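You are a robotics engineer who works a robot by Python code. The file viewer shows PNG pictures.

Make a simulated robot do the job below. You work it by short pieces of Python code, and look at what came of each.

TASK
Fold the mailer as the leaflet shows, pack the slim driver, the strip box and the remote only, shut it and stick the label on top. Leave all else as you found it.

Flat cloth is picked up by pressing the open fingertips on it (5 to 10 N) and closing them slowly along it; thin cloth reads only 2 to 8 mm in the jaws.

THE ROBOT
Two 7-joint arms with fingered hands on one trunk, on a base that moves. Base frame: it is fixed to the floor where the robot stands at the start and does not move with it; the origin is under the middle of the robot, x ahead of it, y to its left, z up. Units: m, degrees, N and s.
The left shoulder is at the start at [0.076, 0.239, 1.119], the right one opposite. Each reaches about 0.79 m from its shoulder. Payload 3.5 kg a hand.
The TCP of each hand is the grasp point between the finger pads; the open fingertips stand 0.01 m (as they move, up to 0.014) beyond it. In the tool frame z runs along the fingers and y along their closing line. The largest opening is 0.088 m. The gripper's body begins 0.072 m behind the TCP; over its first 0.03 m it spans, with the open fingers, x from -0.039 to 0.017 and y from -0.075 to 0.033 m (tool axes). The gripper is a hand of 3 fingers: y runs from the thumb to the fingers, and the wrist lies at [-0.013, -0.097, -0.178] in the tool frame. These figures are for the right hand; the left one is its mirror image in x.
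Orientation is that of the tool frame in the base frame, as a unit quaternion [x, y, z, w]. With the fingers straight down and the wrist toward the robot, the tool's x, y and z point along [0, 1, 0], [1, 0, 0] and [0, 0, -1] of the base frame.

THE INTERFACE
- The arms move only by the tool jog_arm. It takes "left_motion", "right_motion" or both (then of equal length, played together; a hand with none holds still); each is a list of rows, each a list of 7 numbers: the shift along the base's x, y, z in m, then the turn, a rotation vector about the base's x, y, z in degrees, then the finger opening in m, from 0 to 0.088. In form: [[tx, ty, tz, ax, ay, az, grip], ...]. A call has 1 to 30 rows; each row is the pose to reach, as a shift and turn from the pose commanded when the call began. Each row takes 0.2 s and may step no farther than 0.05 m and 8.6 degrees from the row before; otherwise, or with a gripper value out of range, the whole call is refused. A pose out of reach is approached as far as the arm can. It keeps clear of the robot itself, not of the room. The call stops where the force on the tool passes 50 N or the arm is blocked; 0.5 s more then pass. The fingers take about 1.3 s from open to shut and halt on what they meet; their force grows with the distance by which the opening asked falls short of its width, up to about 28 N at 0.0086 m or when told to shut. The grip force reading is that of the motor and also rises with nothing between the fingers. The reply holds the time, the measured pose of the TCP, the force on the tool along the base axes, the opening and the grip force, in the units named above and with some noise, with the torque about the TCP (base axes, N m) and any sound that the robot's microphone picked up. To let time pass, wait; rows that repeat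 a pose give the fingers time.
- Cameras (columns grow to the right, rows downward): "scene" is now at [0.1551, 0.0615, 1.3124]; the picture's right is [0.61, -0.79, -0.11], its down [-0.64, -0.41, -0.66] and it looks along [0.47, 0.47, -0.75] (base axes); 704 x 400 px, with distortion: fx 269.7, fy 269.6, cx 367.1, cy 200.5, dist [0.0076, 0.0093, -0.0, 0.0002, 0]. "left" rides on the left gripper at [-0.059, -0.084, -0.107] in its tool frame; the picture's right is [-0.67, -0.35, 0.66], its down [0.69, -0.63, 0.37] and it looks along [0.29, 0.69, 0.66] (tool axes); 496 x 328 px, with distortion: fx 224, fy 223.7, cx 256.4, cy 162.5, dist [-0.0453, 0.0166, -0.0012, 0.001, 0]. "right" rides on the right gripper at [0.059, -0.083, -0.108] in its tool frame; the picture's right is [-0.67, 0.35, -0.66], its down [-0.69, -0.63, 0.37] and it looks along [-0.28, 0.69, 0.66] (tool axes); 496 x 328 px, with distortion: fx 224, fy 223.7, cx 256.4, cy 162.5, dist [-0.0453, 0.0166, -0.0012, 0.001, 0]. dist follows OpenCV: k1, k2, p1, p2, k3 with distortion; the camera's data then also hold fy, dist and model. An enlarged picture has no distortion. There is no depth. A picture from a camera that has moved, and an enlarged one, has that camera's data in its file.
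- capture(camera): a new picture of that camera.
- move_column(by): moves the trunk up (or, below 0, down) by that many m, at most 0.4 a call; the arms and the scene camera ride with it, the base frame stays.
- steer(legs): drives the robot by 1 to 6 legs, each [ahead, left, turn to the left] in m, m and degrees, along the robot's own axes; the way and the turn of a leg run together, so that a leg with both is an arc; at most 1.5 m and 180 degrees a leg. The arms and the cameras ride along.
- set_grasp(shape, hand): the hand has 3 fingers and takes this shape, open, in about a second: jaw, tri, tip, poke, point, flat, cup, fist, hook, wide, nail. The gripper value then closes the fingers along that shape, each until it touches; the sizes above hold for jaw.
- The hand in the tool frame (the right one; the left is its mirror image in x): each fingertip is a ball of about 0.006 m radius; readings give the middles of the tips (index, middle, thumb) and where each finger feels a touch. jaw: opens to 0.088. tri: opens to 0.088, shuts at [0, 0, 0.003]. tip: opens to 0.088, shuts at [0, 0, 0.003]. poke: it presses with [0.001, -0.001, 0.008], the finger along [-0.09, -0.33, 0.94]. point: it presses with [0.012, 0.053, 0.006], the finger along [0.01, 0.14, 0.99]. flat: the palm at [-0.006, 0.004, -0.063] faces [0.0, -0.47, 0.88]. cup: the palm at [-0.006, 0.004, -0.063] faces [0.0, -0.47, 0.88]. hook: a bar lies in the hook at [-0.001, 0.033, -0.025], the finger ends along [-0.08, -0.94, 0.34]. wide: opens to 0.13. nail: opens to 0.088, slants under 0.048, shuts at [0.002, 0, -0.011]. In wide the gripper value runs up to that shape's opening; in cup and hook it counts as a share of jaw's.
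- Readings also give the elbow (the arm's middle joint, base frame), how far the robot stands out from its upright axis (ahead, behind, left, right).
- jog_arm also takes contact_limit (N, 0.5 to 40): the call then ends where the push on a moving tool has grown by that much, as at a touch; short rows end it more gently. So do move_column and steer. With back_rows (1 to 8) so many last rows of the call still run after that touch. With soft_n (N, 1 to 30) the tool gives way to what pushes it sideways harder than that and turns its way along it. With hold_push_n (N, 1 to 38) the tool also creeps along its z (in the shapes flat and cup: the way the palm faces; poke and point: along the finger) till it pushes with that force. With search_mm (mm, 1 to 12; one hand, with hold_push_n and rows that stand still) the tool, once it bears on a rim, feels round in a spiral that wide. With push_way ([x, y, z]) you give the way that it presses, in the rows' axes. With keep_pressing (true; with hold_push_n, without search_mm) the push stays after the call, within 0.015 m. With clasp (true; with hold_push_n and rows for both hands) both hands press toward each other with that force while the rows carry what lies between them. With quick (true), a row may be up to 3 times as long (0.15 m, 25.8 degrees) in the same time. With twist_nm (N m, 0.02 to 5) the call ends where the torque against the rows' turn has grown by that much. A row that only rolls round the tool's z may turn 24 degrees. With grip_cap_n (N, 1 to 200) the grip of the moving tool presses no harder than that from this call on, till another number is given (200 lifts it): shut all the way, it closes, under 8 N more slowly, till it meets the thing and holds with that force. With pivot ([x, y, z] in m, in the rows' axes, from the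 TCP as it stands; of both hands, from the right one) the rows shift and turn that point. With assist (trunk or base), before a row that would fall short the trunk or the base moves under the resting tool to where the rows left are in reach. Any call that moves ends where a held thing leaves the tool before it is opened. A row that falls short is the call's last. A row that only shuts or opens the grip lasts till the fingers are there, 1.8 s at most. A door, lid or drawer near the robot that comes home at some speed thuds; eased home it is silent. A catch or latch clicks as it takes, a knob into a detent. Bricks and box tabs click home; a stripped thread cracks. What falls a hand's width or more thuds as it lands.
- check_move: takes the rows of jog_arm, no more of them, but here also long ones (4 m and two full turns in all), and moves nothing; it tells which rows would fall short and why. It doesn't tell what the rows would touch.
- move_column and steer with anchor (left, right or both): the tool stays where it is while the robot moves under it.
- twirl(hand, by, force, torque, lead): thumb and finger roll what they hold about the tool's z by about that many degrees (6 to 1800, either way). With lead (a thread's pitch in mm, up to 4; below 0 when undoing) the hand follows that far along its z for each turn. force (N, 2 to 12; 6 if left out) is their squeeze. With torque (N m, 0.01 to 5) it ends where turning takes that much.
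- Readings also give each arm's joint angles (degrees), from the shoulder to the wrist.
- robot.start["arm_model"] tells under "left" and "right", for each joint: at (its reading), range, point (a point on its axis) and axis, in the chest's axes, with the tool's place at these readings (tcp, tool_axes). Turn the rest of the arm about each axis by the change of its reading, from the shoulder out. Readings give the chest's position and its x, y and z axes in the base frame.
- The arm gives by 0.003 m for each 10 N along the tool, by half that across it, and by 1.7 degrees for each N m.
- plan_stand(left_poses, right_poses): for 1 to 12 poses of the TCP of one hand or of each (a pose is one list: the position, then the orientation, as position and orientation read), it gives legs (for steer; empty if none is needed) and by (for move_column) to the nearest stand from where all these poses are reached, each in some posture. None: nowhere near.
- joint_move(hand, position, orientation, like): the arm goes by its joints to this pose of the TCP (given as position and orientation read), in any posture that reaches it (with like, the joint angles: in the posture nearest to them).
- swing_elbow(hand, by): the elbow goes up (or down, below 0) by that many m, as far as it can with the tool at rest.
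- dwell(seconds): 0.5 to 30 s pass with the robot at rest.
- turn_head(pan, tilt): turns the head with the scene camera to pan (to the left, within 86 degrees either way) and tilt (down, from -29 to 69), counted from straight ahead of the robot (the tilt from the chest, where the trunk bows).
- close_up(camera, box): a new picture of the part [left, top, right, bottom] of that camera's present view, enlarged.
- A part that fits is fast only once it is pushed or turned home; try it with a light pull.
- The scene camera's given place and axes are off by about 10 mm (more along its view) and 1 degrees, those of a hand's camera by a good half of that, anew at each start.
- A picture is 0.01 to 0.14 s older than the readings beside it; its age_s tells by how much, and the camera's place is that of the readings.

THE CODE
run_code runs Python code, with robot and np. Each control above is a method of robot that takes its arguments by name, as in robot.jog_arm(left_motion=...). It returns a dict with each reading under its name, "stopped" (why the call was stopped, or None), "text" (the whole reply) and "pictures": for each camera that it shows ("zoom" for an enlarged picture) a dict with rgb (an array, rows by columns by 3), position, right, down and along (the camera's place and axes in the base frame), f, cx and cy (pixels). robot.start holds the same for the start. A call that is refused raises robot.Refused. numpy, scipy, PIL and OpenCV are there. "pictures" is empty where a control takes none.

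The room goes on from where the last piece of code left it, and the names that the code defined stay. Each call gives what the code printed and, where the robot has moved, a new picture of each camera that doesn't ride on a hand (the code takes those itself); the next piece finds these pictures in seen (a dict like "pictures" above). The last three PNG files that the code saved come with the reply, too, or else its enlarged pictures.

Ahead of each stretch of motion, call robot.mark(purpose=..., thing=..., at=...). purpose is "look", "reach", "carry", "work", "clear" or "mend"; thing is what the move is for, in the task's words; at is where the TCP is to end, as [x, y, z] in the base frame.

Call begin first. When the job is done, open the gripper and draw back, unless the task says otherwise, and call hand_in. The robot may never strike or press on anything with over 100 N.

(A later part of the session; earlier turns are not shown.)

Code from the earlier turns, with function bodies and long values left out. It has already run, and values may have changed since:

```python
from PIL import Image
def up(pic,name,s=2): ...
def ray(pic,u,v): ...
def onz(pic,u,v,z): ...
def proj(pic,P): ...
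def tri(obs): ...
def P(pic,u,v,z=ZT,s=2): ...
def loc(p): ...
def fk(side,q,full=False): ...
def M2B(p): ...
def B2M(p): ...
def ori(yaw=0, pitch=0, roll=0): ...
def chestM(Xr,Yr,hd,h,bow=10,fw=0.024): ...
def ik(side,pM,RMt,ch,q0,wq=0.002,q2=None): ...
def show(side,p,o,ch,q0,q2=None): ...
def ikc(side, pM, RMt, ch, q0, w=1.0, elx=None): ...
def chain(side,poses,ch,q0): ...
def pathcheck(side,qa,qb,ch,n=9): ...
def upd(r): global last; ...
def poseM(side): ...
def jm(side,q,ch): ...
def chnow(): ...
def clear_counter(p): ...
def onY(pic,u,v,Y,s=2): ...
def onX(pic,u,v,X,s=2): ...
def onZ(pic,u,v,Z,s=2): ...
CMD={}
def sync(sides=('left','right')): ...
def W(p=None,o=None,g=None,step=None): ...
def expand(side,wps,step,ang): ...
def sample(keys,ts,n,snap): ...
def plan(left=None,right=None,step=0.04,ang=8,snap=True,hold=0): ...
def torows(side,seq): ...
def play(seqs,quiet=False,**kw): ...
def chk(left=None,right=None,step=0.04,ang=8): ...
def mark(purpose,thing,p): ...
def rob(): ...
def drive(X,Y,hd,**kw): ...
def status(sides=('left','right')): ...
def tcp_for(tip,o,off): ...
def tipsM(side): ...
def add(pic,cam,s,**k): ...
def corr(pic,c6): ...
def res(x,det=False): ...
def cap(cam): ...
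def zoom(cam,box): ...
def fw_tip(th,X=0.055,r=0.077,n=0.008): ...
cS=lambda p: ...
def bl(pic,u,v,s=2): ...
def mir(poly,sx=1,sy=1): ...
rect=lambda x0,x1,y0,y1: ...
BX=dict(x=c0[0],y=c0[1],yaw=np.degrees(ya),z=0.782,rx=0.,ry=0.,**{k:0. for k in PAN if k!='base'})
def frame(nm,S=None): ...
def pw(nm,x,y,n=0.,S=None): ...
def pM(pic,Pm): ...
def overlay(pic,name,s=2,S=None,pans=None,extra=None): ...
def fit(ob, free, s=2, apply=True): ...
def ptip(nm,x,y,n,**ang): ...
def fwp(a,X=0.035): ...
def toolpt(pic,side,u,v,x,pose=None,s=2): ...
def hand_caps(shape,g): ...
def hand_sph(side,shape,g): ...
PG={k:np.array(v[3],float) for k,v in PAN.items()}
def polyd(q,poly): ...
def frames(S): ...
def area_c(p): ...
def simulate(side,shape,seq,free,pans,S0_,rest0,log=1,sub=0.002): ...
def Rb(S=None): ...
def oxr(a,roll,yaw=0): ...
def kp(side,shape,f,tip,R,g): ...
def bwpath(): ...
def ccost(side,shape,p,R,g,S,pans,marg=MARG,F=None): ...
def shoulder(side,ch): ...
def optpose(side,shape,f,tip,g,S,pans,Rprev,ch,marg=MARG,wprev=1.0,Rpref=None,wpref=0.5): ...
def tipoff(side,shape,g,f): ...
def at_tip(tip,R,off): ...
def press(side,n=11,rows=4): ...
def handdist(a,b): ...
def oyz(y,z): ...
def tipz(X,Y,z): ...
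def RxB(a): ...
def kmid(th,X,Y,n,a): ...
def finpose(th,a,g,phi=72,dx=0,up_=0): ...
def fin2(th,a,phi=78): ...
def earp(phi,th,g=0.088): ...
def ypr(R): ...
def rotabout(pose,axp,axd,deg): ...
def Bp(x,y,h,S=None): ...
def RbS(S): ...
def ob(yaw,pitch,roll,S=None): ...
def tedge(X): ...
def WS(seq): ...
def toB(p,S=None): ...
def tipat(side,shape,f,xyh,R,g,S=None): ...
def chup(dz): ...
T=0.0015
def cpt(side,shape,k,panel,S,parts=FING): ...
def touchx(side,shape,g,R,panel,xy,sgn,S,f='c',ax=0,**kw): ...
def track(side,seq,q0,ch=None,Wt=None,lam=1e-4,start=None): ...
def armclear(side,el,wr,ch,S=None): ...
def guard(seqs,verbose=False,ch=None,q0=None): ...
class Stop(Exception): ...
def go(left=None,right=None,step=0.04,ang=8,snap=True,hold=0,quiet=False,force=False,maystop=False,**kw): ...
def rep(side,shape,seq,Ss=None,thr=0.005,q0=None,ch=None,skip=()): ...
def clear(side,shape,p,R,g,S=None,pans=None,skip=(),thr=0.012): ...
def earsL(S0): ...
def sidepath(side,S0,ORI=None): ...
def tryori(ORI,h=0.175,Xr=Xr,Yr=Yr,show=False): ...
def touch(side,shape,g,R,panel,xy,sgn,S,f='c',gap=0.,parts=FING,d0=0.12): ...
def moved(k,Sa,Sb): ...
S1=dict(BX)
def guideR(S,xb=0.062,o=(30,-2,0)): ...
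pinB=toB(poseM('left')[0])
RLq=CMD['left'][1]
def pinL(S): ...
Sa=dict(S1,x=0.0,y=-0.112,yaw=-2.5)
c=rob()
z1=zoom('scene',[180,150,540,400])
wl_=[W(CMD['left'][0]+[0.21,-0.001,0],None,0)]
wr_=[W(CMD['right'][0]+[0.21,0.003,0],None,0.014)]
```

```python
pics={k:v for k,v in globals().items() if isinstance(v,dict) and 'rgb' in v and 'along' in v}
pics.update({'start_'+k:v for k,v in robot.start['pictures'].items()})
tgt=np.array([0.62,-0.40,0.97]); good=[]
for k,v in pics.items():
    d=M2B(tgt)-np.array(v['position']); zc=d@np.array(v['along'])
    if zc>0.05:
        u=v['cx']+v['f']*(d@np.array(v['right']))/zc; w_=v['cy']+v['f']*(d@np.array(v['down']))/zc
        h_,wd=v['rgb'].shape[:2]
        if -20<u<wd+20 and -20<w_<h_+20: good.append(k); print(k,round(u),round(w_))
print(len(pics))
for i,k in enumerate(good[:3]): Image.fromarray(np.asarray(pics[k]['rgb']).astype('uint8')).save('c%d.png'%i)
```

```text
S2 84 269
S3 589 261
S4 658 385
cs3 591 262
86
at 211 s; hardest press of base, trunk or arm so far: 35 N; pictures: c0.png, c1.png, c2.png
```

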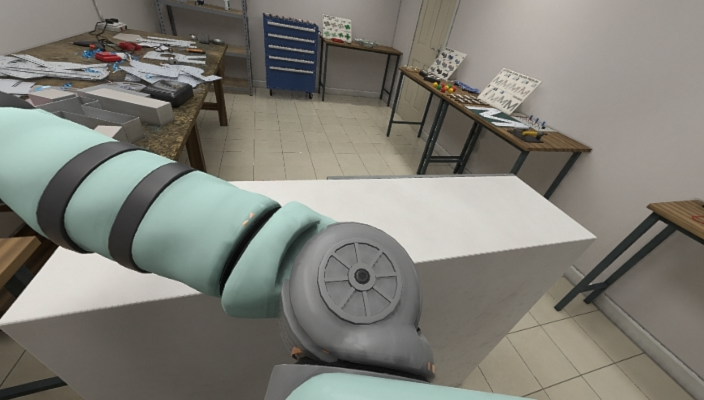

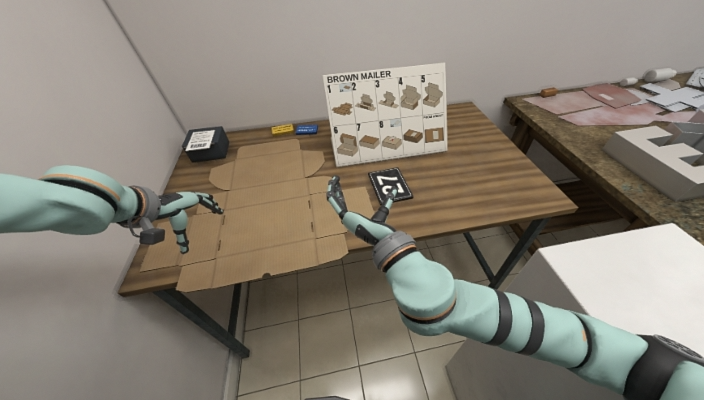

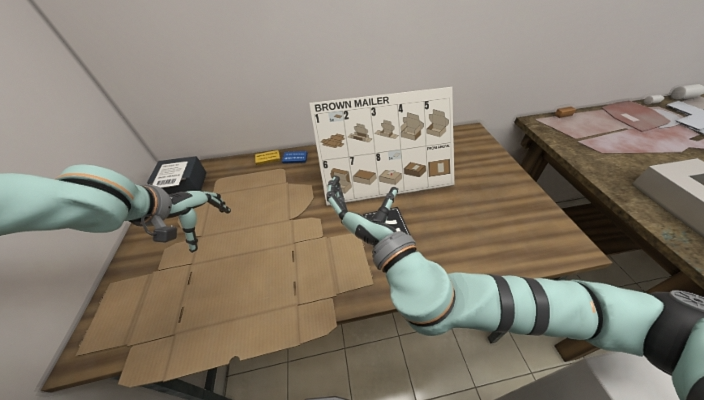

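```python
go(left=wl_,right=wr_,step=0.02,hold=1)
BX.update(x=0.291,y=-0.111,yaw=-2)
z1=zoom('scene',[280,150,640,400]); overlay(z1,'z1.png')
l=cap('left'); overlay(l,'l.png'); r=cap('right'); overlay(r,'r.png')
```

```text
t 214.3 stopped: None
left p [ 0.201  -0.1915  0.8423] ypr [ -9.4   3.  -26.9] F [ 0.4  0.4 -1.4] w 0.0002 gf 28.0 el [-0.08 -0.52  1.  ] q [ -3  11 -36 104  22 -56  51]
right p [ 0.3503 -0.1585  0.8048] ypr [27.4 -2.1  0.2] F [ 0.1 -0.3 -0.1] w 0.0129 gf 0.1 el [ 0.63 -0.34  1.12] q [ 35  47 -79 102  25 -50  76]
  > left_touch: [[-0.0048, 0.0008, 0.002], [0.0061, -0.0009, 0.003], [-0.0009, -0.0027, 0.0014]]
at 214 s; hardest press of base, trunk or arm so far: 35 N; pictures: scene, z1.png, l.png, r.png
```

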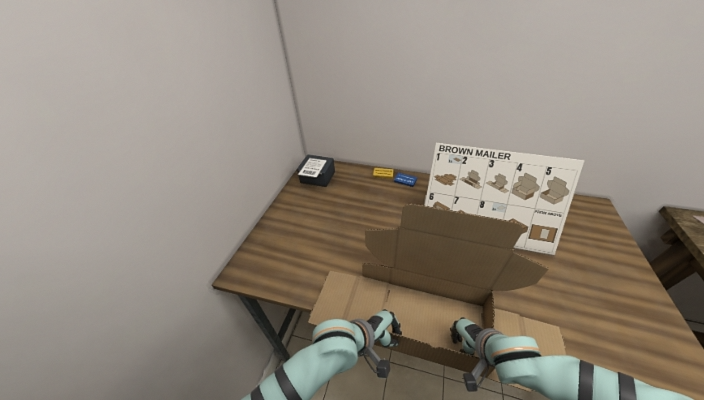

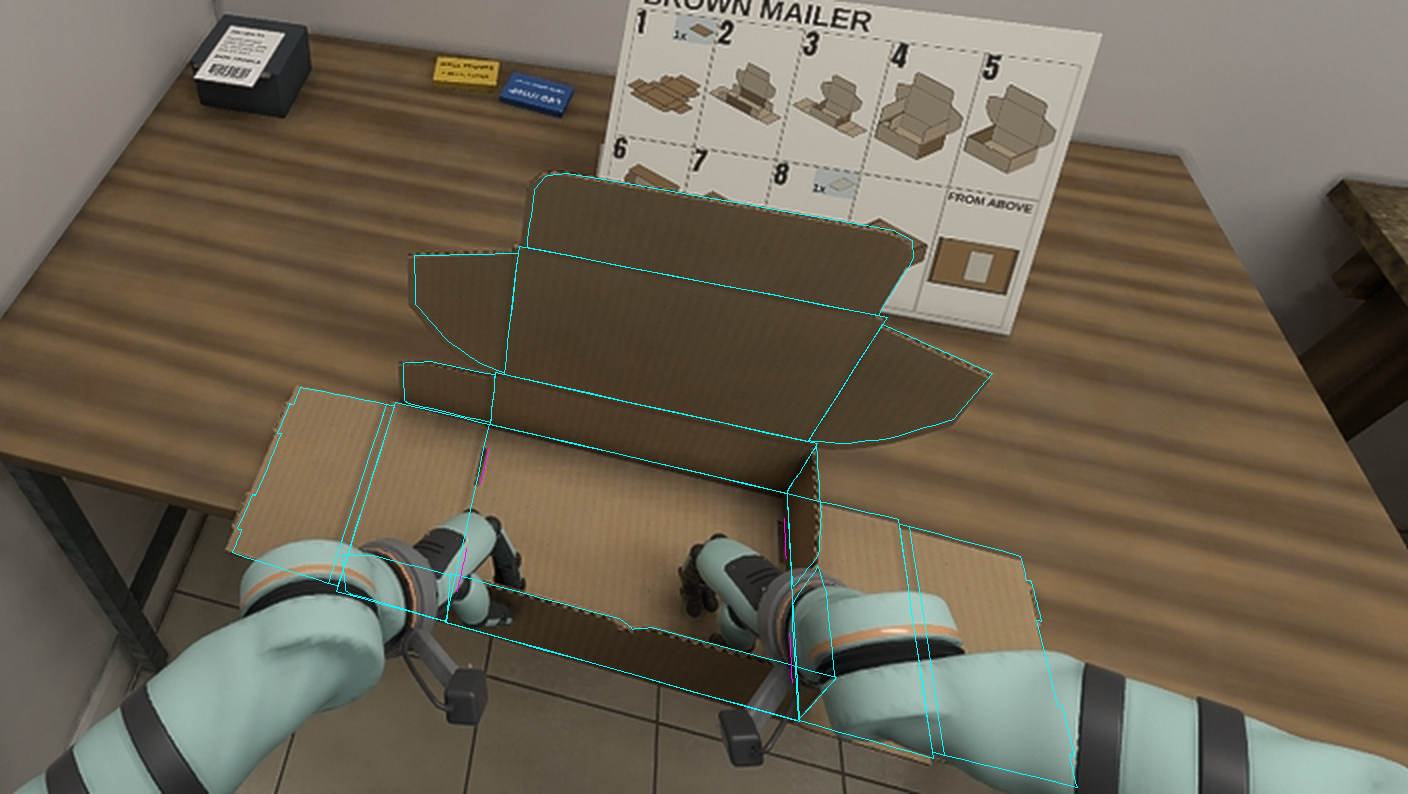

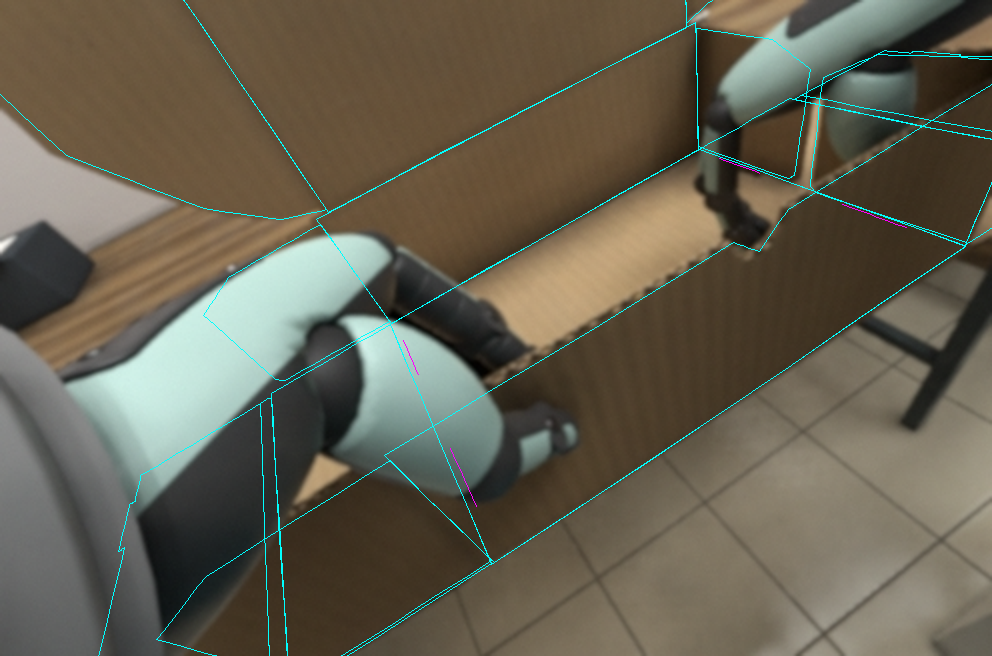

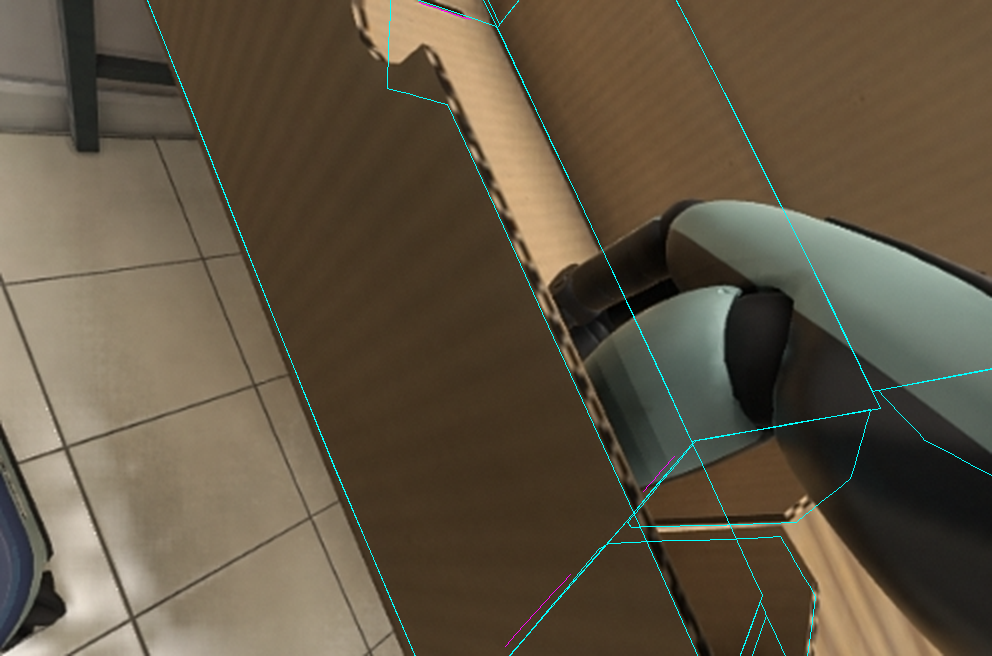

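```python
ob_=[(z1,'iL',(-0.313,0.0805,T),(297,386)),(z1,'iL',(-0.313,-0.0805,T),(227,549)),(z1,'iR',(0.313,0.0805,T),(1020,557)),(z1,'sR',(0.2205,0.0875,T),(897,520)),
(z1,'wL',(-0.2,0.309),(409,255)),(z1,'wR',(0.2,0.309),(988,375)),(z1,'bw',(0.13,0.174),(815,446)),(z1,'eBL',(-0.212,0.157),(399,364)),
(z1,'base',(-0.127,0.0635,T),(484,449)),(r,'fw',(0.011,-0.1735),(428,48)),(l,'fw',(0.13,-0.0878),(964,247)),(r,'base',(0.13,0.0878,T),(690,437))]
fit(ob_,['x','y','yaw','bw','fw','lid'])
for o,yb in [((14,0,0),0.038),((14,-8,0),0.041),((14,-10,0),0.042)]:
    for b in (91,87):
        print(o,b,{k:v for k,v in clear('right','jaw',Bp(0.062,yb,0.0105),ob(*o),0.014,dict(BX,bw=b),thr=0.008).items() if k[1] in('bw','lid')})
```

```text
{'x': 0.2876, 'y': -0.1122, 'yaw': -2.2168, 'bw': 91.3673, 'fw': 91.7012, 'lid': -0.6596} res mm [ 0.3 -0.4  0.9  1.8 -1.6  0.5 -1.3  0.5  1.3  0.5  0.2 -0.1 -0.9  0.4
  0.5 -0.3  0.9 -1.  -0.5  5.5 -0.7  3.6  0.4  0.1]
(14, 0, 0) 91 {('mid', 'bw'): 3.8, ('index', 'bw'): 7.7, ('palm', 'bw'): 7.2, ('palm', 'lid'): 7.9}
(14, 0, 0) 87 {('mid', 'bw'): 6.4}
(14, -8, 0) 91 {('mid', 'bw'): -4.3, ('index', 'bw'): -1.3, ('palm', 'bw'): -4.9, ('mid', 'lid'): 6.4, ('palm', 'lid'): -1.0}
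(14, -8, 0) 87 {('mid', 'bw'): -0.2, ('index', 'bw'): 3.5, ('palm', 'bw'): 0.4, ('palm', 'lid'): 3.7}
(14, -10, 0) 91 {('mid', 'bw'): -7.3, ('index', 'bw'): -4.2, ('palm', 'bw'): -8.1, ('mid', 'lid'): 7.2, ('palm', 'lid'): -2.0}
(14, -10, 0) 87 {('mid', 'bw'): -2.4, ('index', 'bw'): 0.5, ('palm', 'bw'): -2.9, ('palm', 'lid'): 1.8}
at 214 s; hardest press of base, trunk or arm so far: 35 N; pictures: none, as the robot has not moved
```

```python
pH=Bp(0.062,0.037,0.0105); RH=ob(14,0,0)
mark('work','mailer base (hold it down)',pH)
go(right=[W(pH+[0,-0.006,0.007],RH,0.014),W(pH,RH,0.014)],step=0.018)
press('right',14,3)
p_=poseM('right')[0]
go(right=[W(p_+Rb()@np.array([0,0.002,0]),ob(14,-8.5,0),0.014)],ang=3,hold=2,hold_push_n=20,keep_pressing=True,push_way=[0,0,-1]); sync(['right'])
BX['bw']=87
z1=zoom('scene',[280,150,640,400]); overlay(z1,'z1.png')
l=cap('left'); overlay(l,'l.png'); print(toB(poseM('right')[0]))
```

```text
t 216.0 stopped: None
right p [ 0.3478 -0.0785  0.7927] ypr [11.8 -0.  -0.3] F [ 0.7 -0.7  2.3] w 0.013 gf 0.1 el [ 0.59 -0.32  1.1 ] q [ 37  37 -72  86  26 -54  83]
  > left_touch: [[-0.0049, 0.0006, 0.002], [0.007, -0.0014, 0.0029], [0.0, -0.0026, 0.0014]]
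  > right_touch: [-, -, [0.0021, -0.0168, 0.0105]]
t 217.1 stopped: None
right p [ 0.3478 -0.0768  0.7933] ypr [11.9  0.2 -0.2] F [ 1.5 -2.3 12.3] w 0.0167 gf 6.4 el [ 0.59 -0.32  1.1 ] q [ 37  37 -72  85  25 -54  83]
  > left_touch: [[-0.0055, 0.0004, 0.0018], [0.0096, -0.0008, 0.0029], [0.0004, -0.0028, 0.0015]]
  > right_touch: [[0.0078, 0.0125, 0.0097], -, [0.002, -0.0184, 0.0095]]
t 217.9 stopped: stopped in row 2 (right hand): the held thing left the tool; the commanded pose is now the measured one
right p [ 0.3481 -0.0776  0.7929] ypr [11.8 -1.6  0.2] F [ 1.7 -2.2  6.3] w 0.0124 gf 0.1 el [ 0.58 -0.32  1.1 ] q [ 38  37 -72  84  30 -54  82]
  > left_touch: [[-0.0057, 0.0005, 0.0025], [0.0077, -0.0005, 0.0033], [-0.0013, -0.0014, 0.0008]]
  > right_touch: [[0.0076, 0.0127, 0.0102], [-0.0063, 0.0097, 0.01], [0.0028, -0.018, 0.0109]]
Traceback (most recent call last):
  File "code152", line 6, in <module>
    go(right=[W(p_+Rb()@np.array([0,0.002,0]),ob(14,-8.5,0),0.014)],ang=3,hold=2,hold_push_n=20,keep_pressing=True,push_way=[0,0,-1]); sync(['right'])
    ~~^^^^^^^^^^^^^^^^^^^^^^^^^^^^^^^^^^^^^^^^^^^^^^^^^^^^^^^^^^^^^^^^^^^^^^^^^^^^^^^^^^^^^^^^^^^^^^^^^^^^^^^^^^^^^^^^^^^^^^^^^^^^^^^
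  File "code133", line 28, in go
    if not maystop: raise Stop(r['stopped'])
                    ^^^^^^^^^^^^^^^^^^^^^^^^
Stop: stopped in row 2 (right hand): the held thing left the tool; the commanded pose is now the measured one
at 218 s; hardest press of base, trunk or arm so far: 35 N; pictures: scene
```

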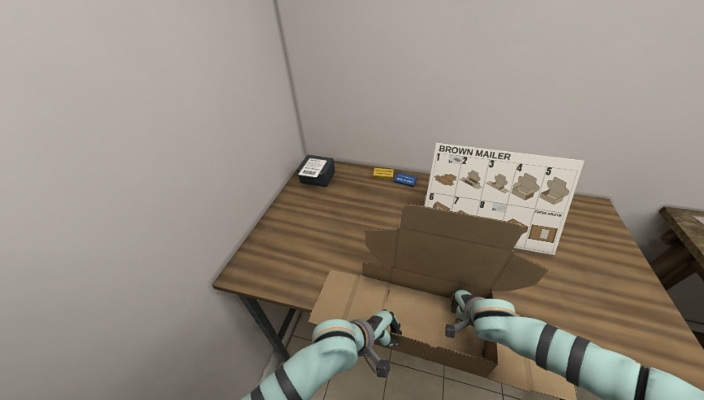

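```python
p_=poseM('right')[0]
go(right=[W(p_+Rb()@np.array([0,0.002,0]),ob(14,-8.5,0),0.0124)],ang=3,hold=3,hold_push_n=20,keep_pressing=True,push_way=[0,0,-1],maystop=True); sync(['right'])
BX['bw']=87
z1=zoom('scene',[280,150,640,400]); overlay(z1,'z1.png')
l=cap('left'); overlay(l,'l.png'); print(toB(poseM('right')[0]))
```

```text
t 219.7 stopped: None
right p [ 0.3474 -0.074   0.7929] ypr [11.6 -7.6  0.3] F [-0.2  0.2 22.7] w 0.0114 gf 0.1 el [ 0.58 -0.3   1.12] q [ 42  36 -74  81  41 -56  76]
  > left_touch: [[-0.0061, 0.0015, 0.003], [0.0111, -0.0004, 0.0028], [-0.0001, -0.002, 0.0013]]
  > right_touch: [[0.0074, 0.0105, 0.0106], [-0.0074, 0.01, 0.0101], -]
[0.0582 0.0405 0.0109]
at 220 s; hardest press of base, trunk or arm so far: 35 N; pictures: scene, z1.png, l.png
```

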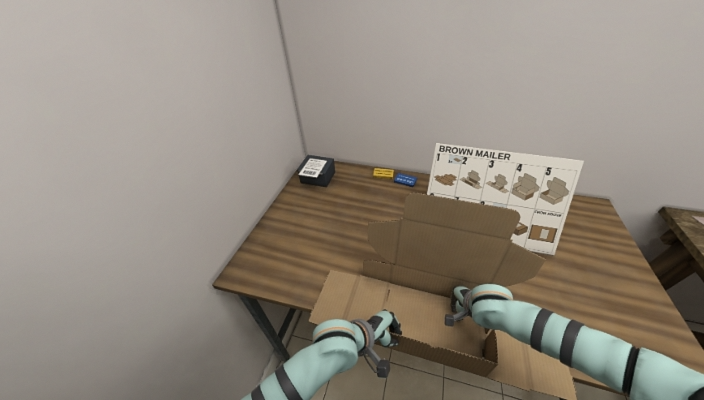

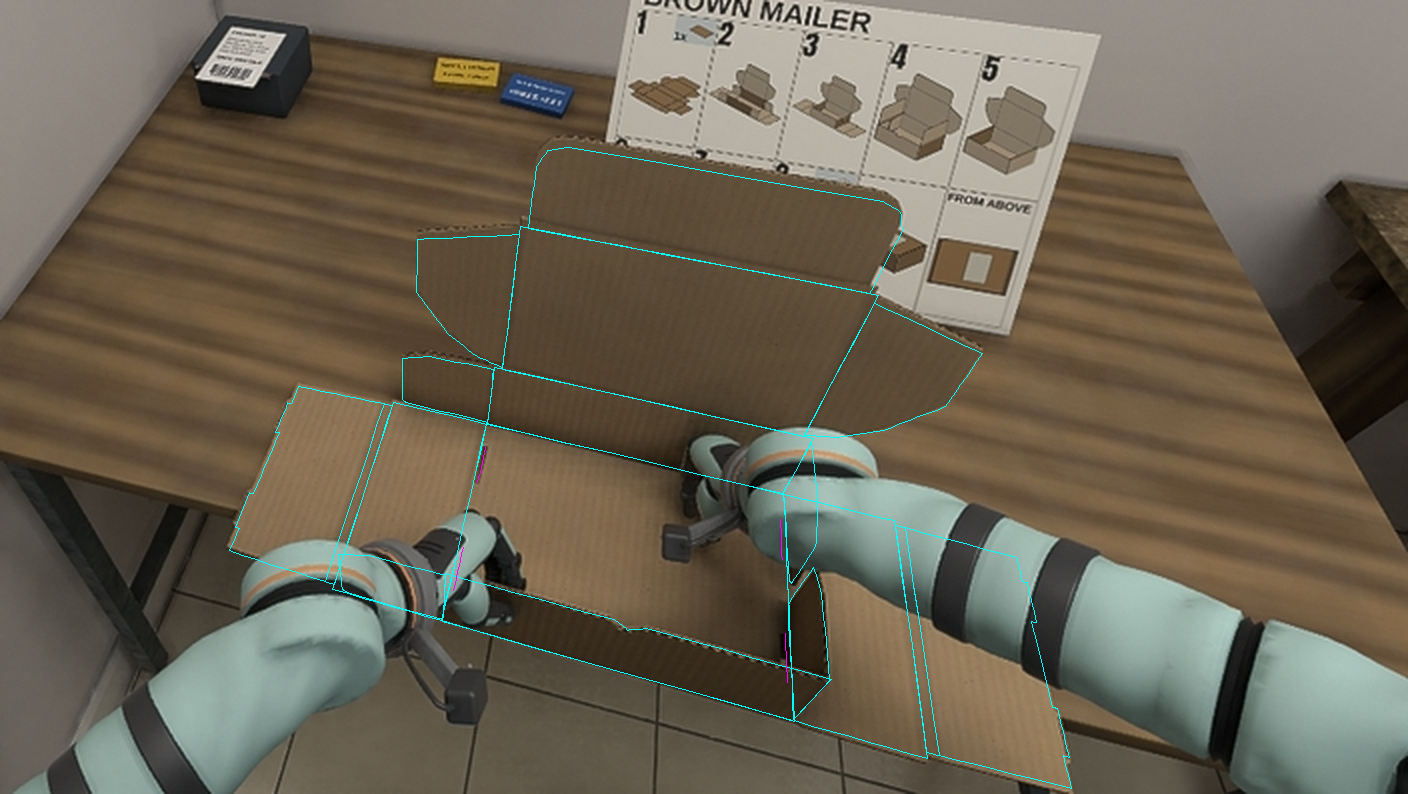

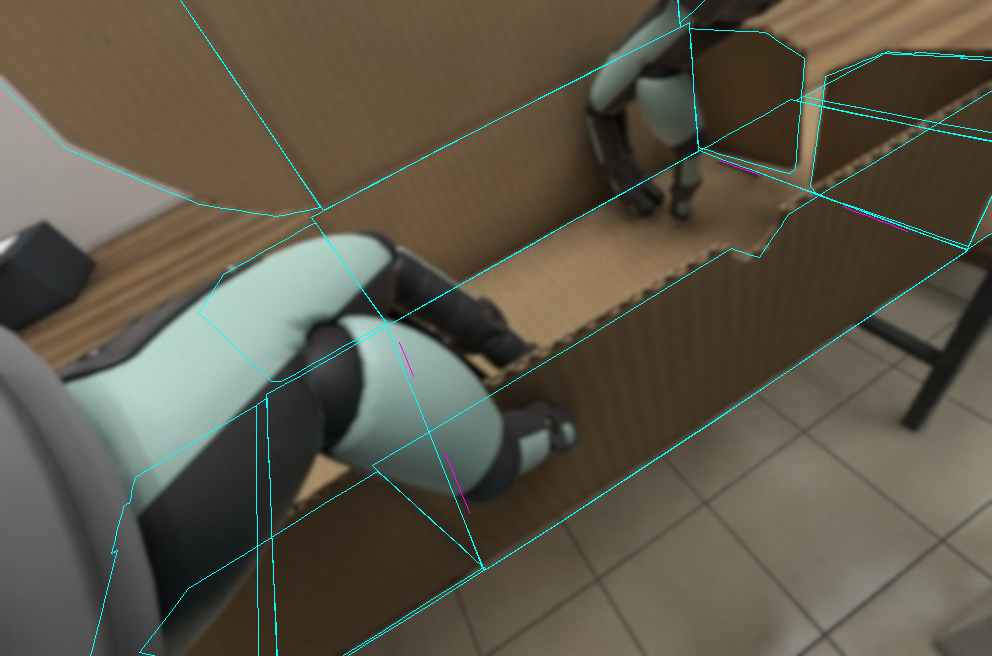

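```python
BX.update(bw=85.7,lid=-0.3)
pre,B_,Sb,tr,C_,Sc=earsL(dict(BX))
pl0,Rl0=CMD['left'][:2]
wl_=[(pl0,Rl0,0.04),(Bp(-0.105,-0.085,0.115),ob(-4,2,-28),0.06),(Bp(-0.19,-0.01,0.11),ob(0,-4,-35),0.08)]+pre[1:]
sq=plan(left=WS(wl_),step=0.03)['left']
q=rep('left','jaw',sq,thr=0.012); print()
q=rep('left','jaw',B_,Sb,thr=0.008,q0=q)
pr_,Rr_=poseM('right')[:2]; print(handdist(('jaw',)+B_[-1],('jaw',pr_,Rr_,0.012)))
```

```text
0 [ 0.199 -0.193  0.842] g0.020 [ -3  11 -36 103  23 -55  51]  el [-0.07 -0.52  1.  ] itip/fw:9.3 mtip/fw:11.1 ttip/fw:6.3 
1 [ 0.199 -0.193  0.842] g0.040 [ -3  11 -36 103  23 -55  51]  el [-0.07 -0.52  1.  ]  
2 [ 0.189 -0.193  0.87 ] g0.050 [ -4  12 -34 110  26 -61  53]  el [-0.08 -0.52  1.  ]  
3 [ 0.179 -0.193  0.897] g0.060 [ -4  12 -32 115  29 -68  56]  el [-0.08 -0.52  1.  ]  
4 [ 0.159 -0.174  0.896] g0.065 [ -1  15 -29 113  36 -67  55]  el [-0.1  -0.51  1.  ]  
5 [ 0.138 -0.154  0.894] g0.070 [  2  18 -26 110  43 -65  53]  el [-0.11 -0.49  1.01]  
6 [ 0.118 -0.134  0.893] g0.075 [  5  21 -24 106  50 -64  51]  el [-0.13 -0.47  1.02]  
7 [ 0.097 -0.115  0.892] g0.080 [  8  24 -22 101  57 -62  48]  el [-0.14 -0.46  1.03]  
8 [ 0.088 -0.096  0.877] g0.080 [ 11  25 -22  94  63 -58  41]  el [-0.14 -0.44  1.03]  
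9 [ 0.078 -0.078  0.862] g0.080 [ 14  25 -22  85  70 -54  33]  el [-0.14 -0.42  1.04]  
10 [ 0.068 -0.06   0.847] g0.080 [ 18  24 -22  75  78 -53  24]  el [-0.14 -0.4   1.04] itip/eBL:-4.5 mtip/eBL:3.5 index/eBL:2.6 
11 [ 0.058 -0.041  0.832] g0.080 [ 22  23 -20  64  86 -53  14]  el [-0.13 -0.38  1.05] itip/eBL:10.6 
12 [ 0.077 -0.039  0.826] g0.080 [ 23  20 -21  62  84 -51  14]  el [-0.12 -0.37  1.05] itip/eBL:10.7 mtip/eBL:11.5 
13 [ 0.097 -0.037  0.82 ] g0.080 [ 24  18 -22  60  82 -49  14]  el [-0.1  -0.37  1.04]  

0 [ 0.096 -0.041  0.818] g0.060 [ 23  18 -22  61  82 -49  14]  el [-0.1  -0.37  1.04] mid/eBL:7.9 itip/eBL:0.0 mtip/eBL:0.7 index/eBL:7.2 
1 [ 0.098 -0.058  0.819] g0.045 [ 20  19 -23  67  79 -49  17]  el [-0.11 -0.39  1.04] itip/eBL:0.0 mtip/eBL:5.0 
2 [ 0.107 -0.073  0.82 ] g0.030 [ 20  20 -24  67  83 -52  14]  el [-0.11 -0.39  1.04] itip/eBL:0.0 
3 [ 0.127 -0.081  0.82 ] g0.012 [ 20  18 -25  67  85 -52   8]  el [-0.11 -0.39  1.04] itip/eBL:0.0 ttip/eBL:4.0 index/eBL:7.6 
4 [ 0.154 -0.085  0.819] g0.005 [ 22  15 -26  63  90 -54  -2]  el [-0.09 -0.38  1.04] itip/eBL:0.0 index/eBL:0.4 
5 [ 0.166 -0.087  0.819] g0.005 [ 24  14 -26  60  93 -56  -9]  el [-0.08 -0.37  1.04] mid/eBL:6.0 itip/eBL:5.4 index/eBL:0.0 
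6 [ 0.179 -0.085  0.818] g0.005 [ 26  12 -25  56  96 -58 -18]  el [-0.07 -0.36  1.04] mid/eBL:0.8 index/eBL:0.0 
(np.float64(0.132), 'index', 'palm')
at 220 s; hardest press of base, trunk or arm so far: 35 N; pictures: none, as the robot has not moved
```

```python
wl_=[(Bp(-0.105,-0.085,0.115),ob(-4,2,-28),0.06),(Bp(-0.20,-0.005,0.112),ob(0,-4,-35),0.08),(Bp(-0.236,0.058,0.075),B_[0][1],0.08),(Bp(-0.222,0.066,0.045),B_[0][1],0.08),pre[2]]
sq=plan(left=WS(wl_),step=0.012)['left']
print([ (i,clear('left','jaw',*k,thr=0.007)) for i,k in enumerate(sq) if i>6 and clear('left','jaw',*k,thr=0.007)])
mark('reach','mailer back left ear',pre[2][0])
go(left=[W(None,None,0.04)],hold=2,quiet=True)
go(left=WS(wl_),step=0.028)
z1=zoom('scene',[280,200,520,380]); overlay(z1,'z1.png')
l=cap('left'); overlay(l,'l.png')
```

```text
[(21, {('itip', 'eBL'): 4.5})]
t 226.2 stopped: None
left p [ 0.0982 -0.0362  0.8191] ypr [ -2.5  -8.  -42.1] F [ 0.3 -0.5  0. ] w 0.0791 gf 0.0 el [-0.11 -0.37  1.04] q [ 24  19 -24  61  82 -48  15]
  > right_touch: [[0.0079, 0.0122, 0.0101], [-0.0106, 0.0423, -0.0271], -]
at 226 s; hardest press of base, trunk or arm so far: 35 N; pictures: scene, z1.png, l.png
```

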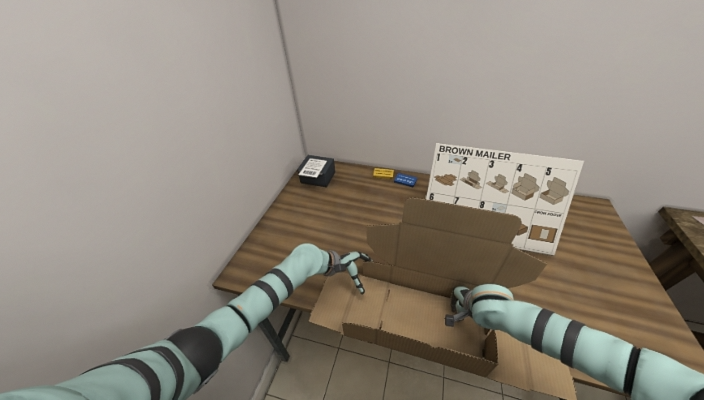

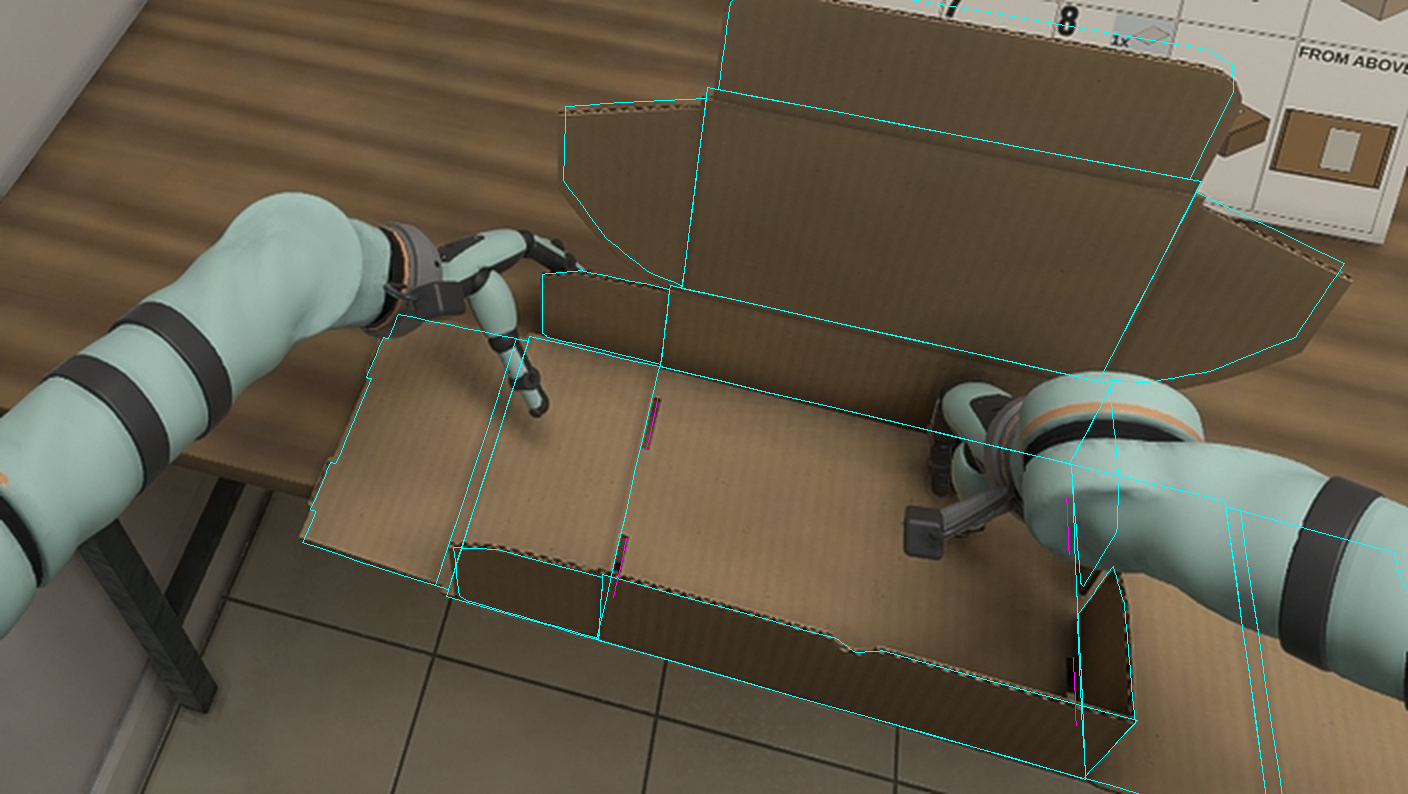

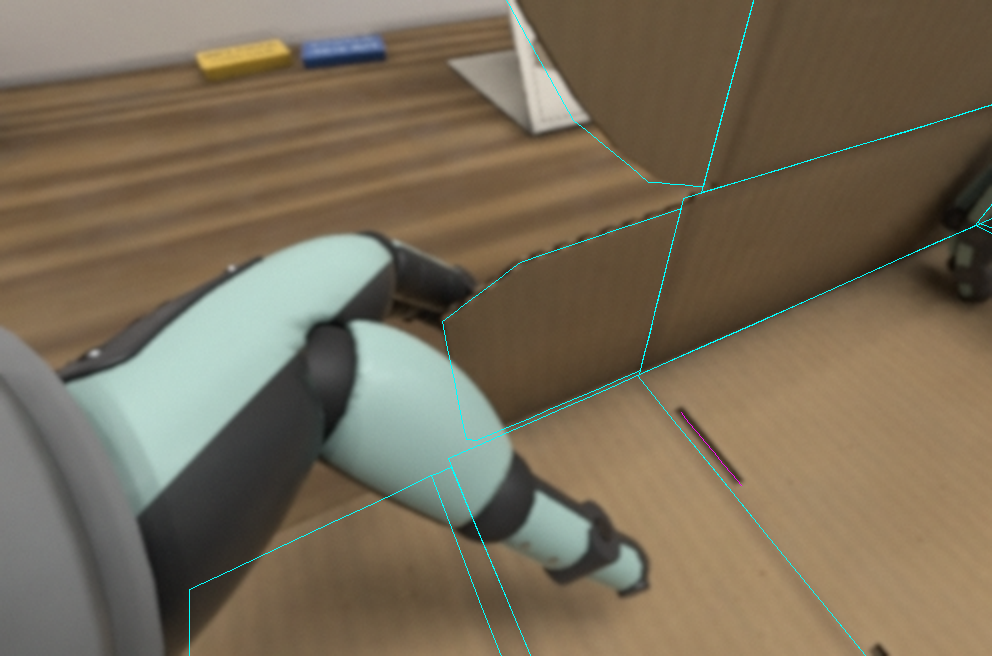

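```python
BX.update(bw=87,lid=0)
pre,B_,Sb,tr,C_,Sc=earsL(dict(BX))
mark('work','mailer back left ear',B_[-1][0])
go(left=WS(B_),step=0.011,ang=6,hold=1,contact_limit=9)
BX['eBL']=134
z1=zoom('scene',[340,240,480,360]); overlay(z1,'z1.png')
l=cap('left'); overlay(l,'l.png')
```

```text
t 231.4 stopped: None
left p [ 0.1786 -0.0848  0.817 ] ypr [-40.4   8.4 -38.3] F [-2.6 -0.6  0.8] w 0.0101 gf 14.4 el [-0.07 -0.36  1.04] q [ 26  12 -26  57  97 -57 -18]
  > left_touch: [-, [0.0094, 0.0398, -0.024], -]
  > right_touch: [[0.0077, 0.0126, 0.0102], -, -]
at 231 s; hardest press of base, trunk or arm so far: 35 N; pictures: scene, z1.png, l.png
```

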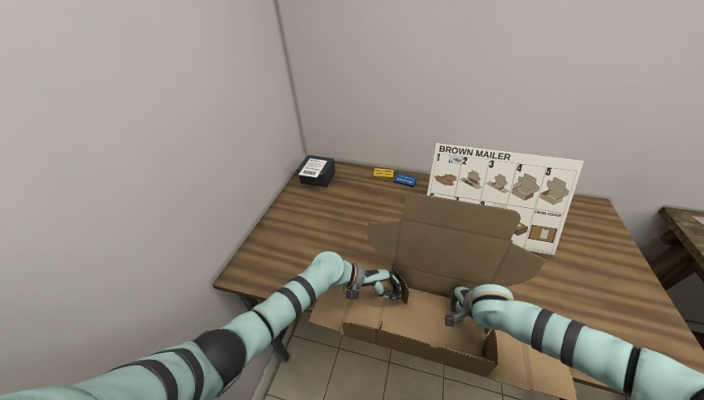

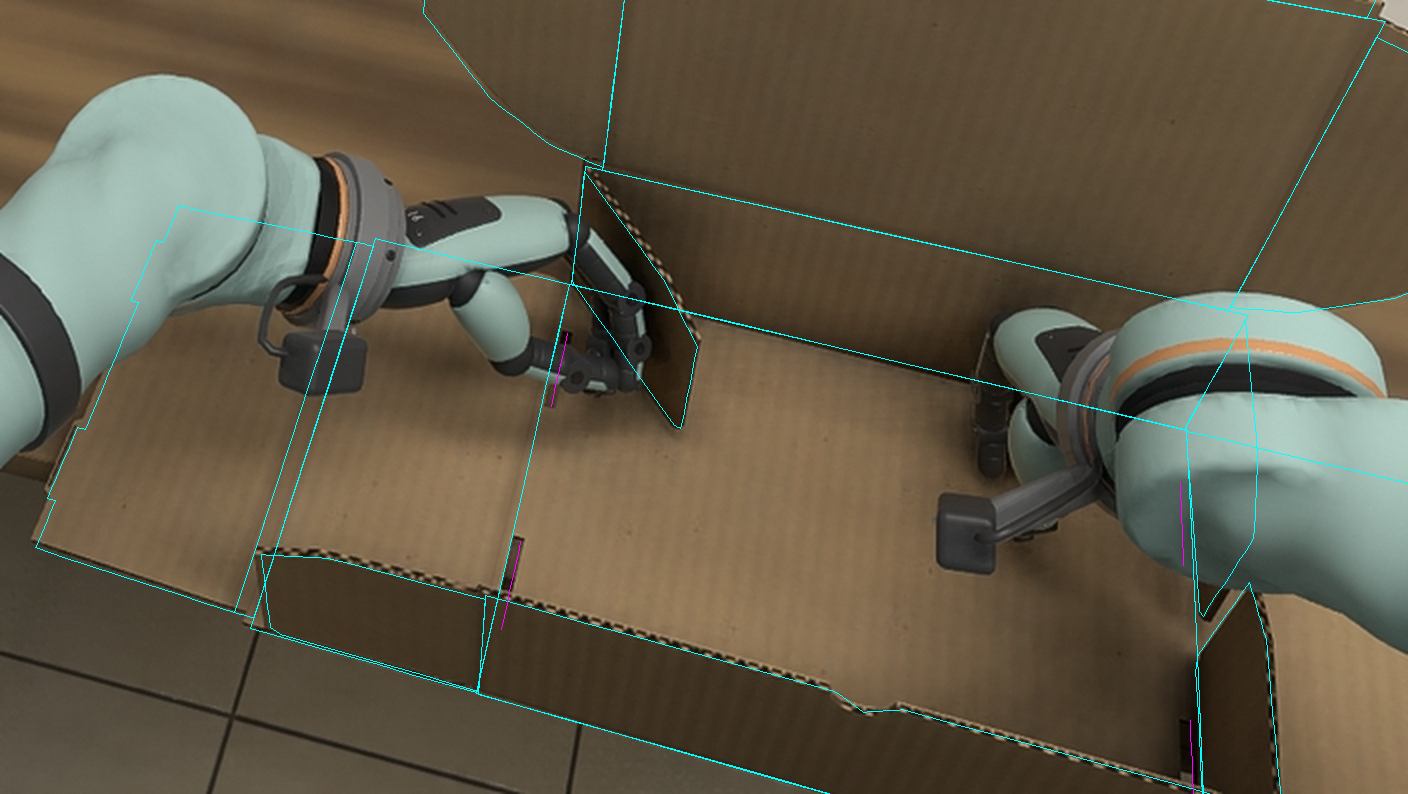

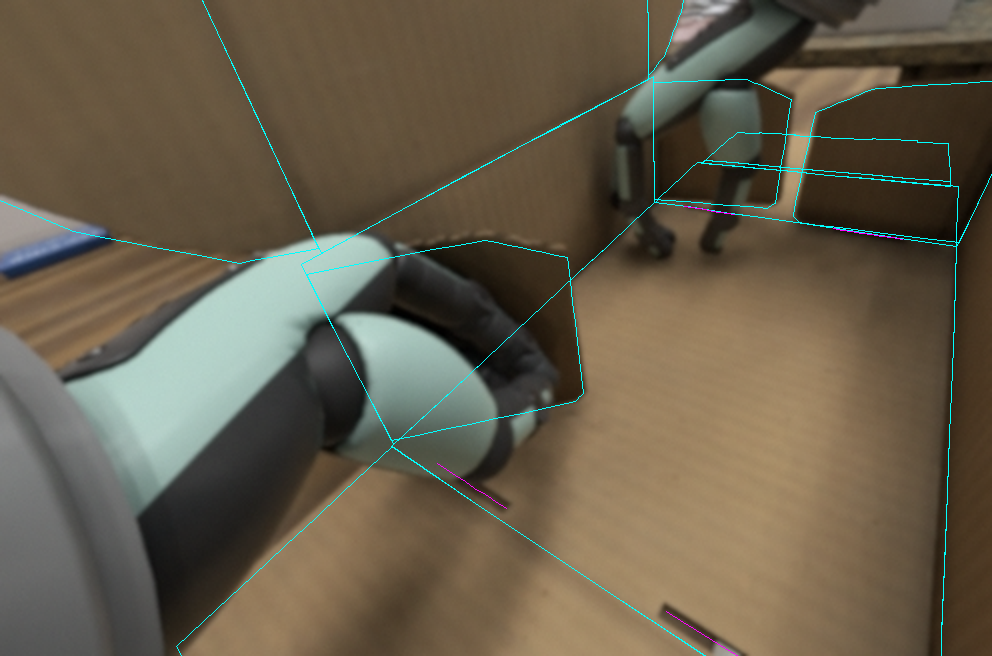

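```python
BX.update(eBL=90,fw=92.7,x=BX['x']-0.001)
pre,B_,Sb,tr,C_,Sc=earsL(dict(BX))
sq=plan(left=WS(tr),step=0.02)['left']
print([ (i,clear('left','jaw',*k,thr=0.007)) for i,k in enumerate(sq) if clear('left','jaw',*k,thr=0.007)])
q=rep('left','jaw',tr+C_,[BX]*len(tr)+Sc,thr=0.005)
mark('reach','mailer front left ear',tr[-1][0])
go(left=WS(tr),step=0.024)
z1=zoom('scene',[320,240,500,390]); overlay(z1,'z1.png')
l=cap('left'); overlay(l,'l.png')
```

```text
[(0, {('mid', 'eBL'): -8.5, ('itip', 'eBL'): 5.5, ('thumb', 'eBL'): 6.6, ('mtip', 'eBL'): -3.6, ('ttip', 'eBL'): -7.5, ('index', 'eBL'): -7.8}), (1, {('mid', 'eBL'): 3.4, ('itip', 'eBL'): -5.3, ('mtip', 'eBL'): 4.0, ('index', 'eBL'): -6.2}), (11, {('mtip', 'eFL'): 3.2})]
0 [ 0.127 -0.096  0.827] g0.005 [ 24  19 -27  65  97 -63 -19]  el [-0.11 -0.37  1.04]  
1 [ 0.085 -0.139  0.867] g0.005 [ 11  31 -27  95  83 -61 -21]  el [-0.17 -0.44  1.04]  
2 [ 0.056 -0.188  0.874] g0.005 [ -4  35 -25 111  71 -51 -39]  el [-0.19 -0.52  1.05]  
3 [ 0.066 -0.22   0.842] g0.005 [-10  33 -28 110  67 -41 -53]  el [-0.18 -0.56  1.04]  
4 [ 0.082 -0.219  0.819] g0.005 [ -9  29 -30 105  65 -39 -56]  el [-0.17 -0.55  1.03]  
5 [ 0.085 -0.21   0.817] g0.005 [ -8  29 -30 103  66 -39 -57]  el [-0.16 -0.54  1.03] mid/eFL:0.0 mtip/eFL:0.0 
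6 [ 0.079 -0.184  0.815] g0.005 [ -3  30 -31  98  74 -36 -63]  el [-0.17 -0.52  1.03] mid/eFL:0.0 mtip/eFL:2.5 
7 [ 0.092 -0.165  0.814] g0.005 [  3  30 -33  91  88 -38 -67]  el [-0.17 -0.48  1.03] mid/eFL:0.0 index/eFL:4.5 
8 [ 0.11  -0.139  0.813] g0.005 [ 11  28 -34  82  97 -44 -65]  el [-0.15 -0.44  1.03] mid/eFL:2.5 index/eFL:0.0 
9 [ 0.136 -0.138  0.813] g0.005 [ 15  26 -37  79  97 -46 -57]  el [-0.14 -0.42  1.04] index/eFL:0.0 
10 [ 0.155 -0.145  0.814] g0.005 [ 17  25 -39  79  96 -47 -51]  el [-0.14 -0.41  1.04] itip/eFL:3.9 index/eFL:0.0 
11 [ 0.174 -0.154  0.815] g0.005 [ 18  24 -42  79  94 -48 -43]  el [-0.13 -0.4   1.04] itip/eFL:0.8 index/eFL:0.0 
t 234.7 stopped: None
left p [ 0.0835 -0.2196  0.8195] ypr [-66.2  15.8  18.2] F [-0.  -0.5 -0.1] w 0.0068 gf 0.0 el [-0.17 -0.55  1.03] q [-10  29 -30 106  63 -39 -54]
  > right_touch: [[0.0076, 0.0131, 0.0099], [-0.0125, 0.0427, -0.0274], -]
at 235 s; hardest press of base, trunk or arm so far: 35 N; pictures: scene, z1.png, l.png
```

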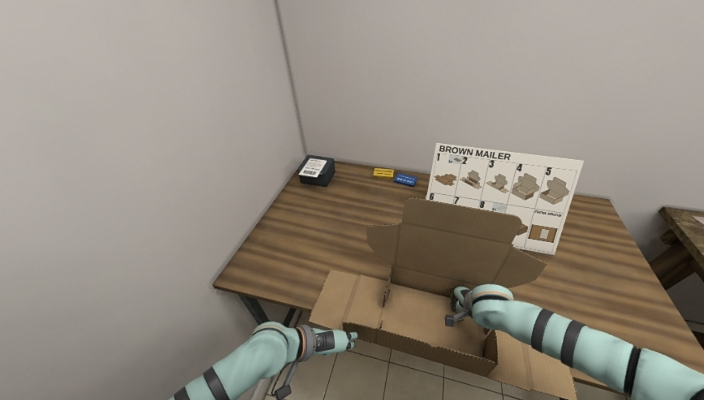

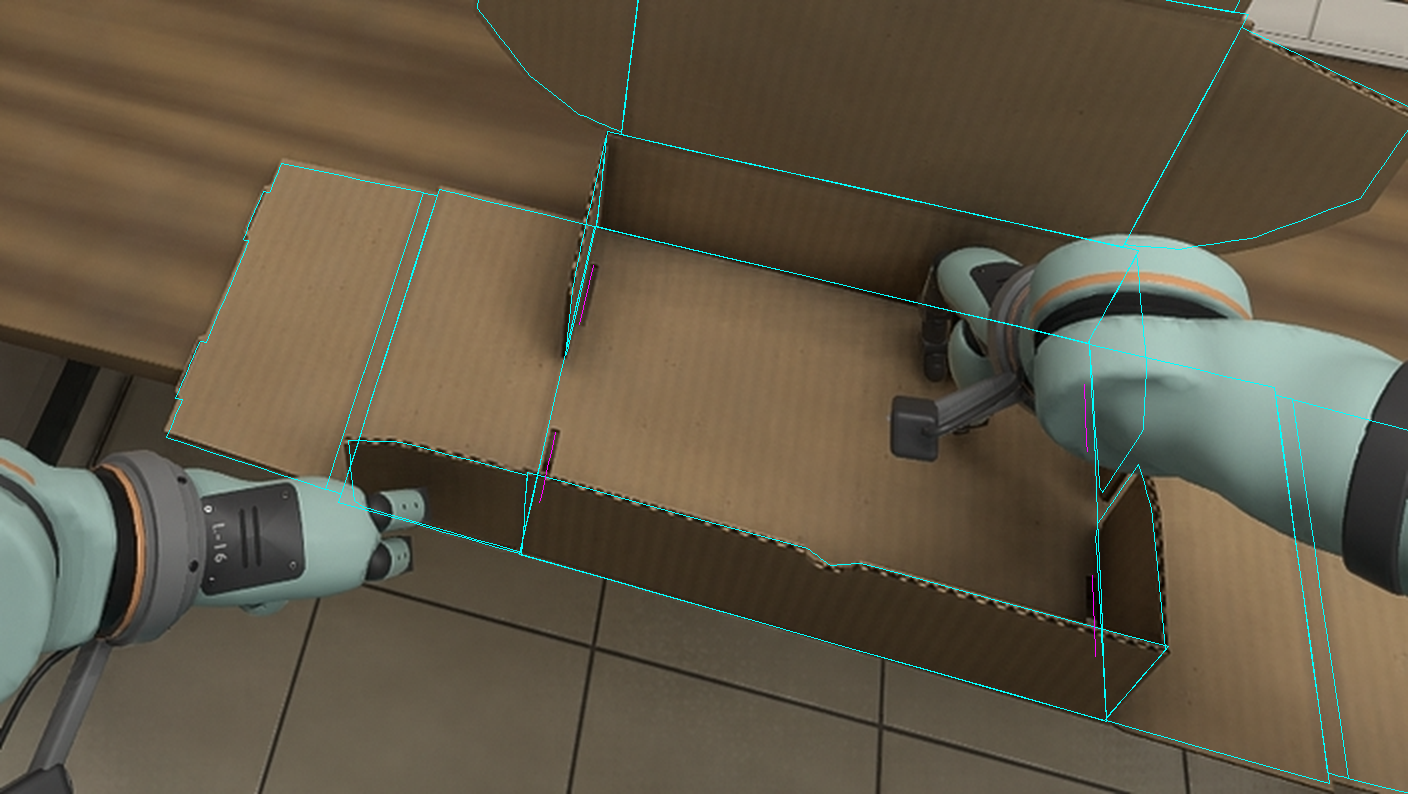

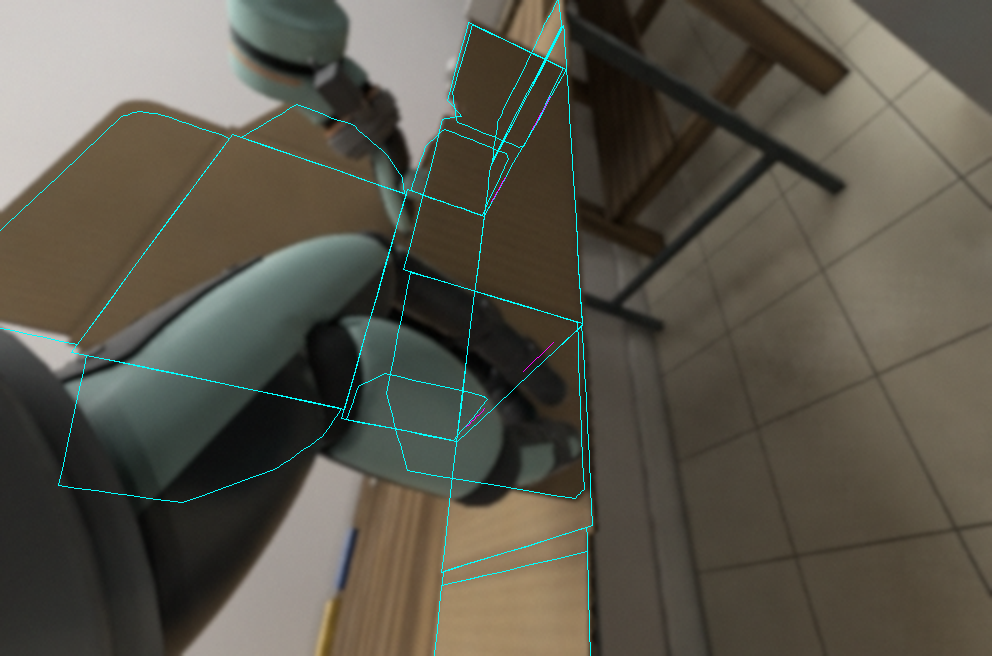

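```python
mark('work','mailer front left ear',C_[-1][0])
go(left=WS(C_),step=0.011,ang=6,hold=1,contact_limit=7,maystop=True)
BX['eFL']=134
z1=zoom('scene',[320,240,500,390]); overlay(z1,'z1.png')
l=cap('left'); overlay(l,'l.png')
```

```text
t 241.5 stopped: None
left p [ 0.1742 -0.1528  0.8145] ypr [-68.1  18.   -9.9] F [-1.1 -0.   0. ] w 0.0058 gf 0.1 el [-0.13 -0.4   1.04] q [ 18  24 -42  79  93 -48 -42]
  > left_touch: [[-0.0114, 0.0168, -0.0068], -, -]
  > right_touch: [[0.0084, 0.0116, 0.0098], [-0.0116, 0.0431, -0.0269], -]
at 241 s; hardest press of base, trunk or arm so far: 35 N; pictures: scene, z1.png, l.png
```

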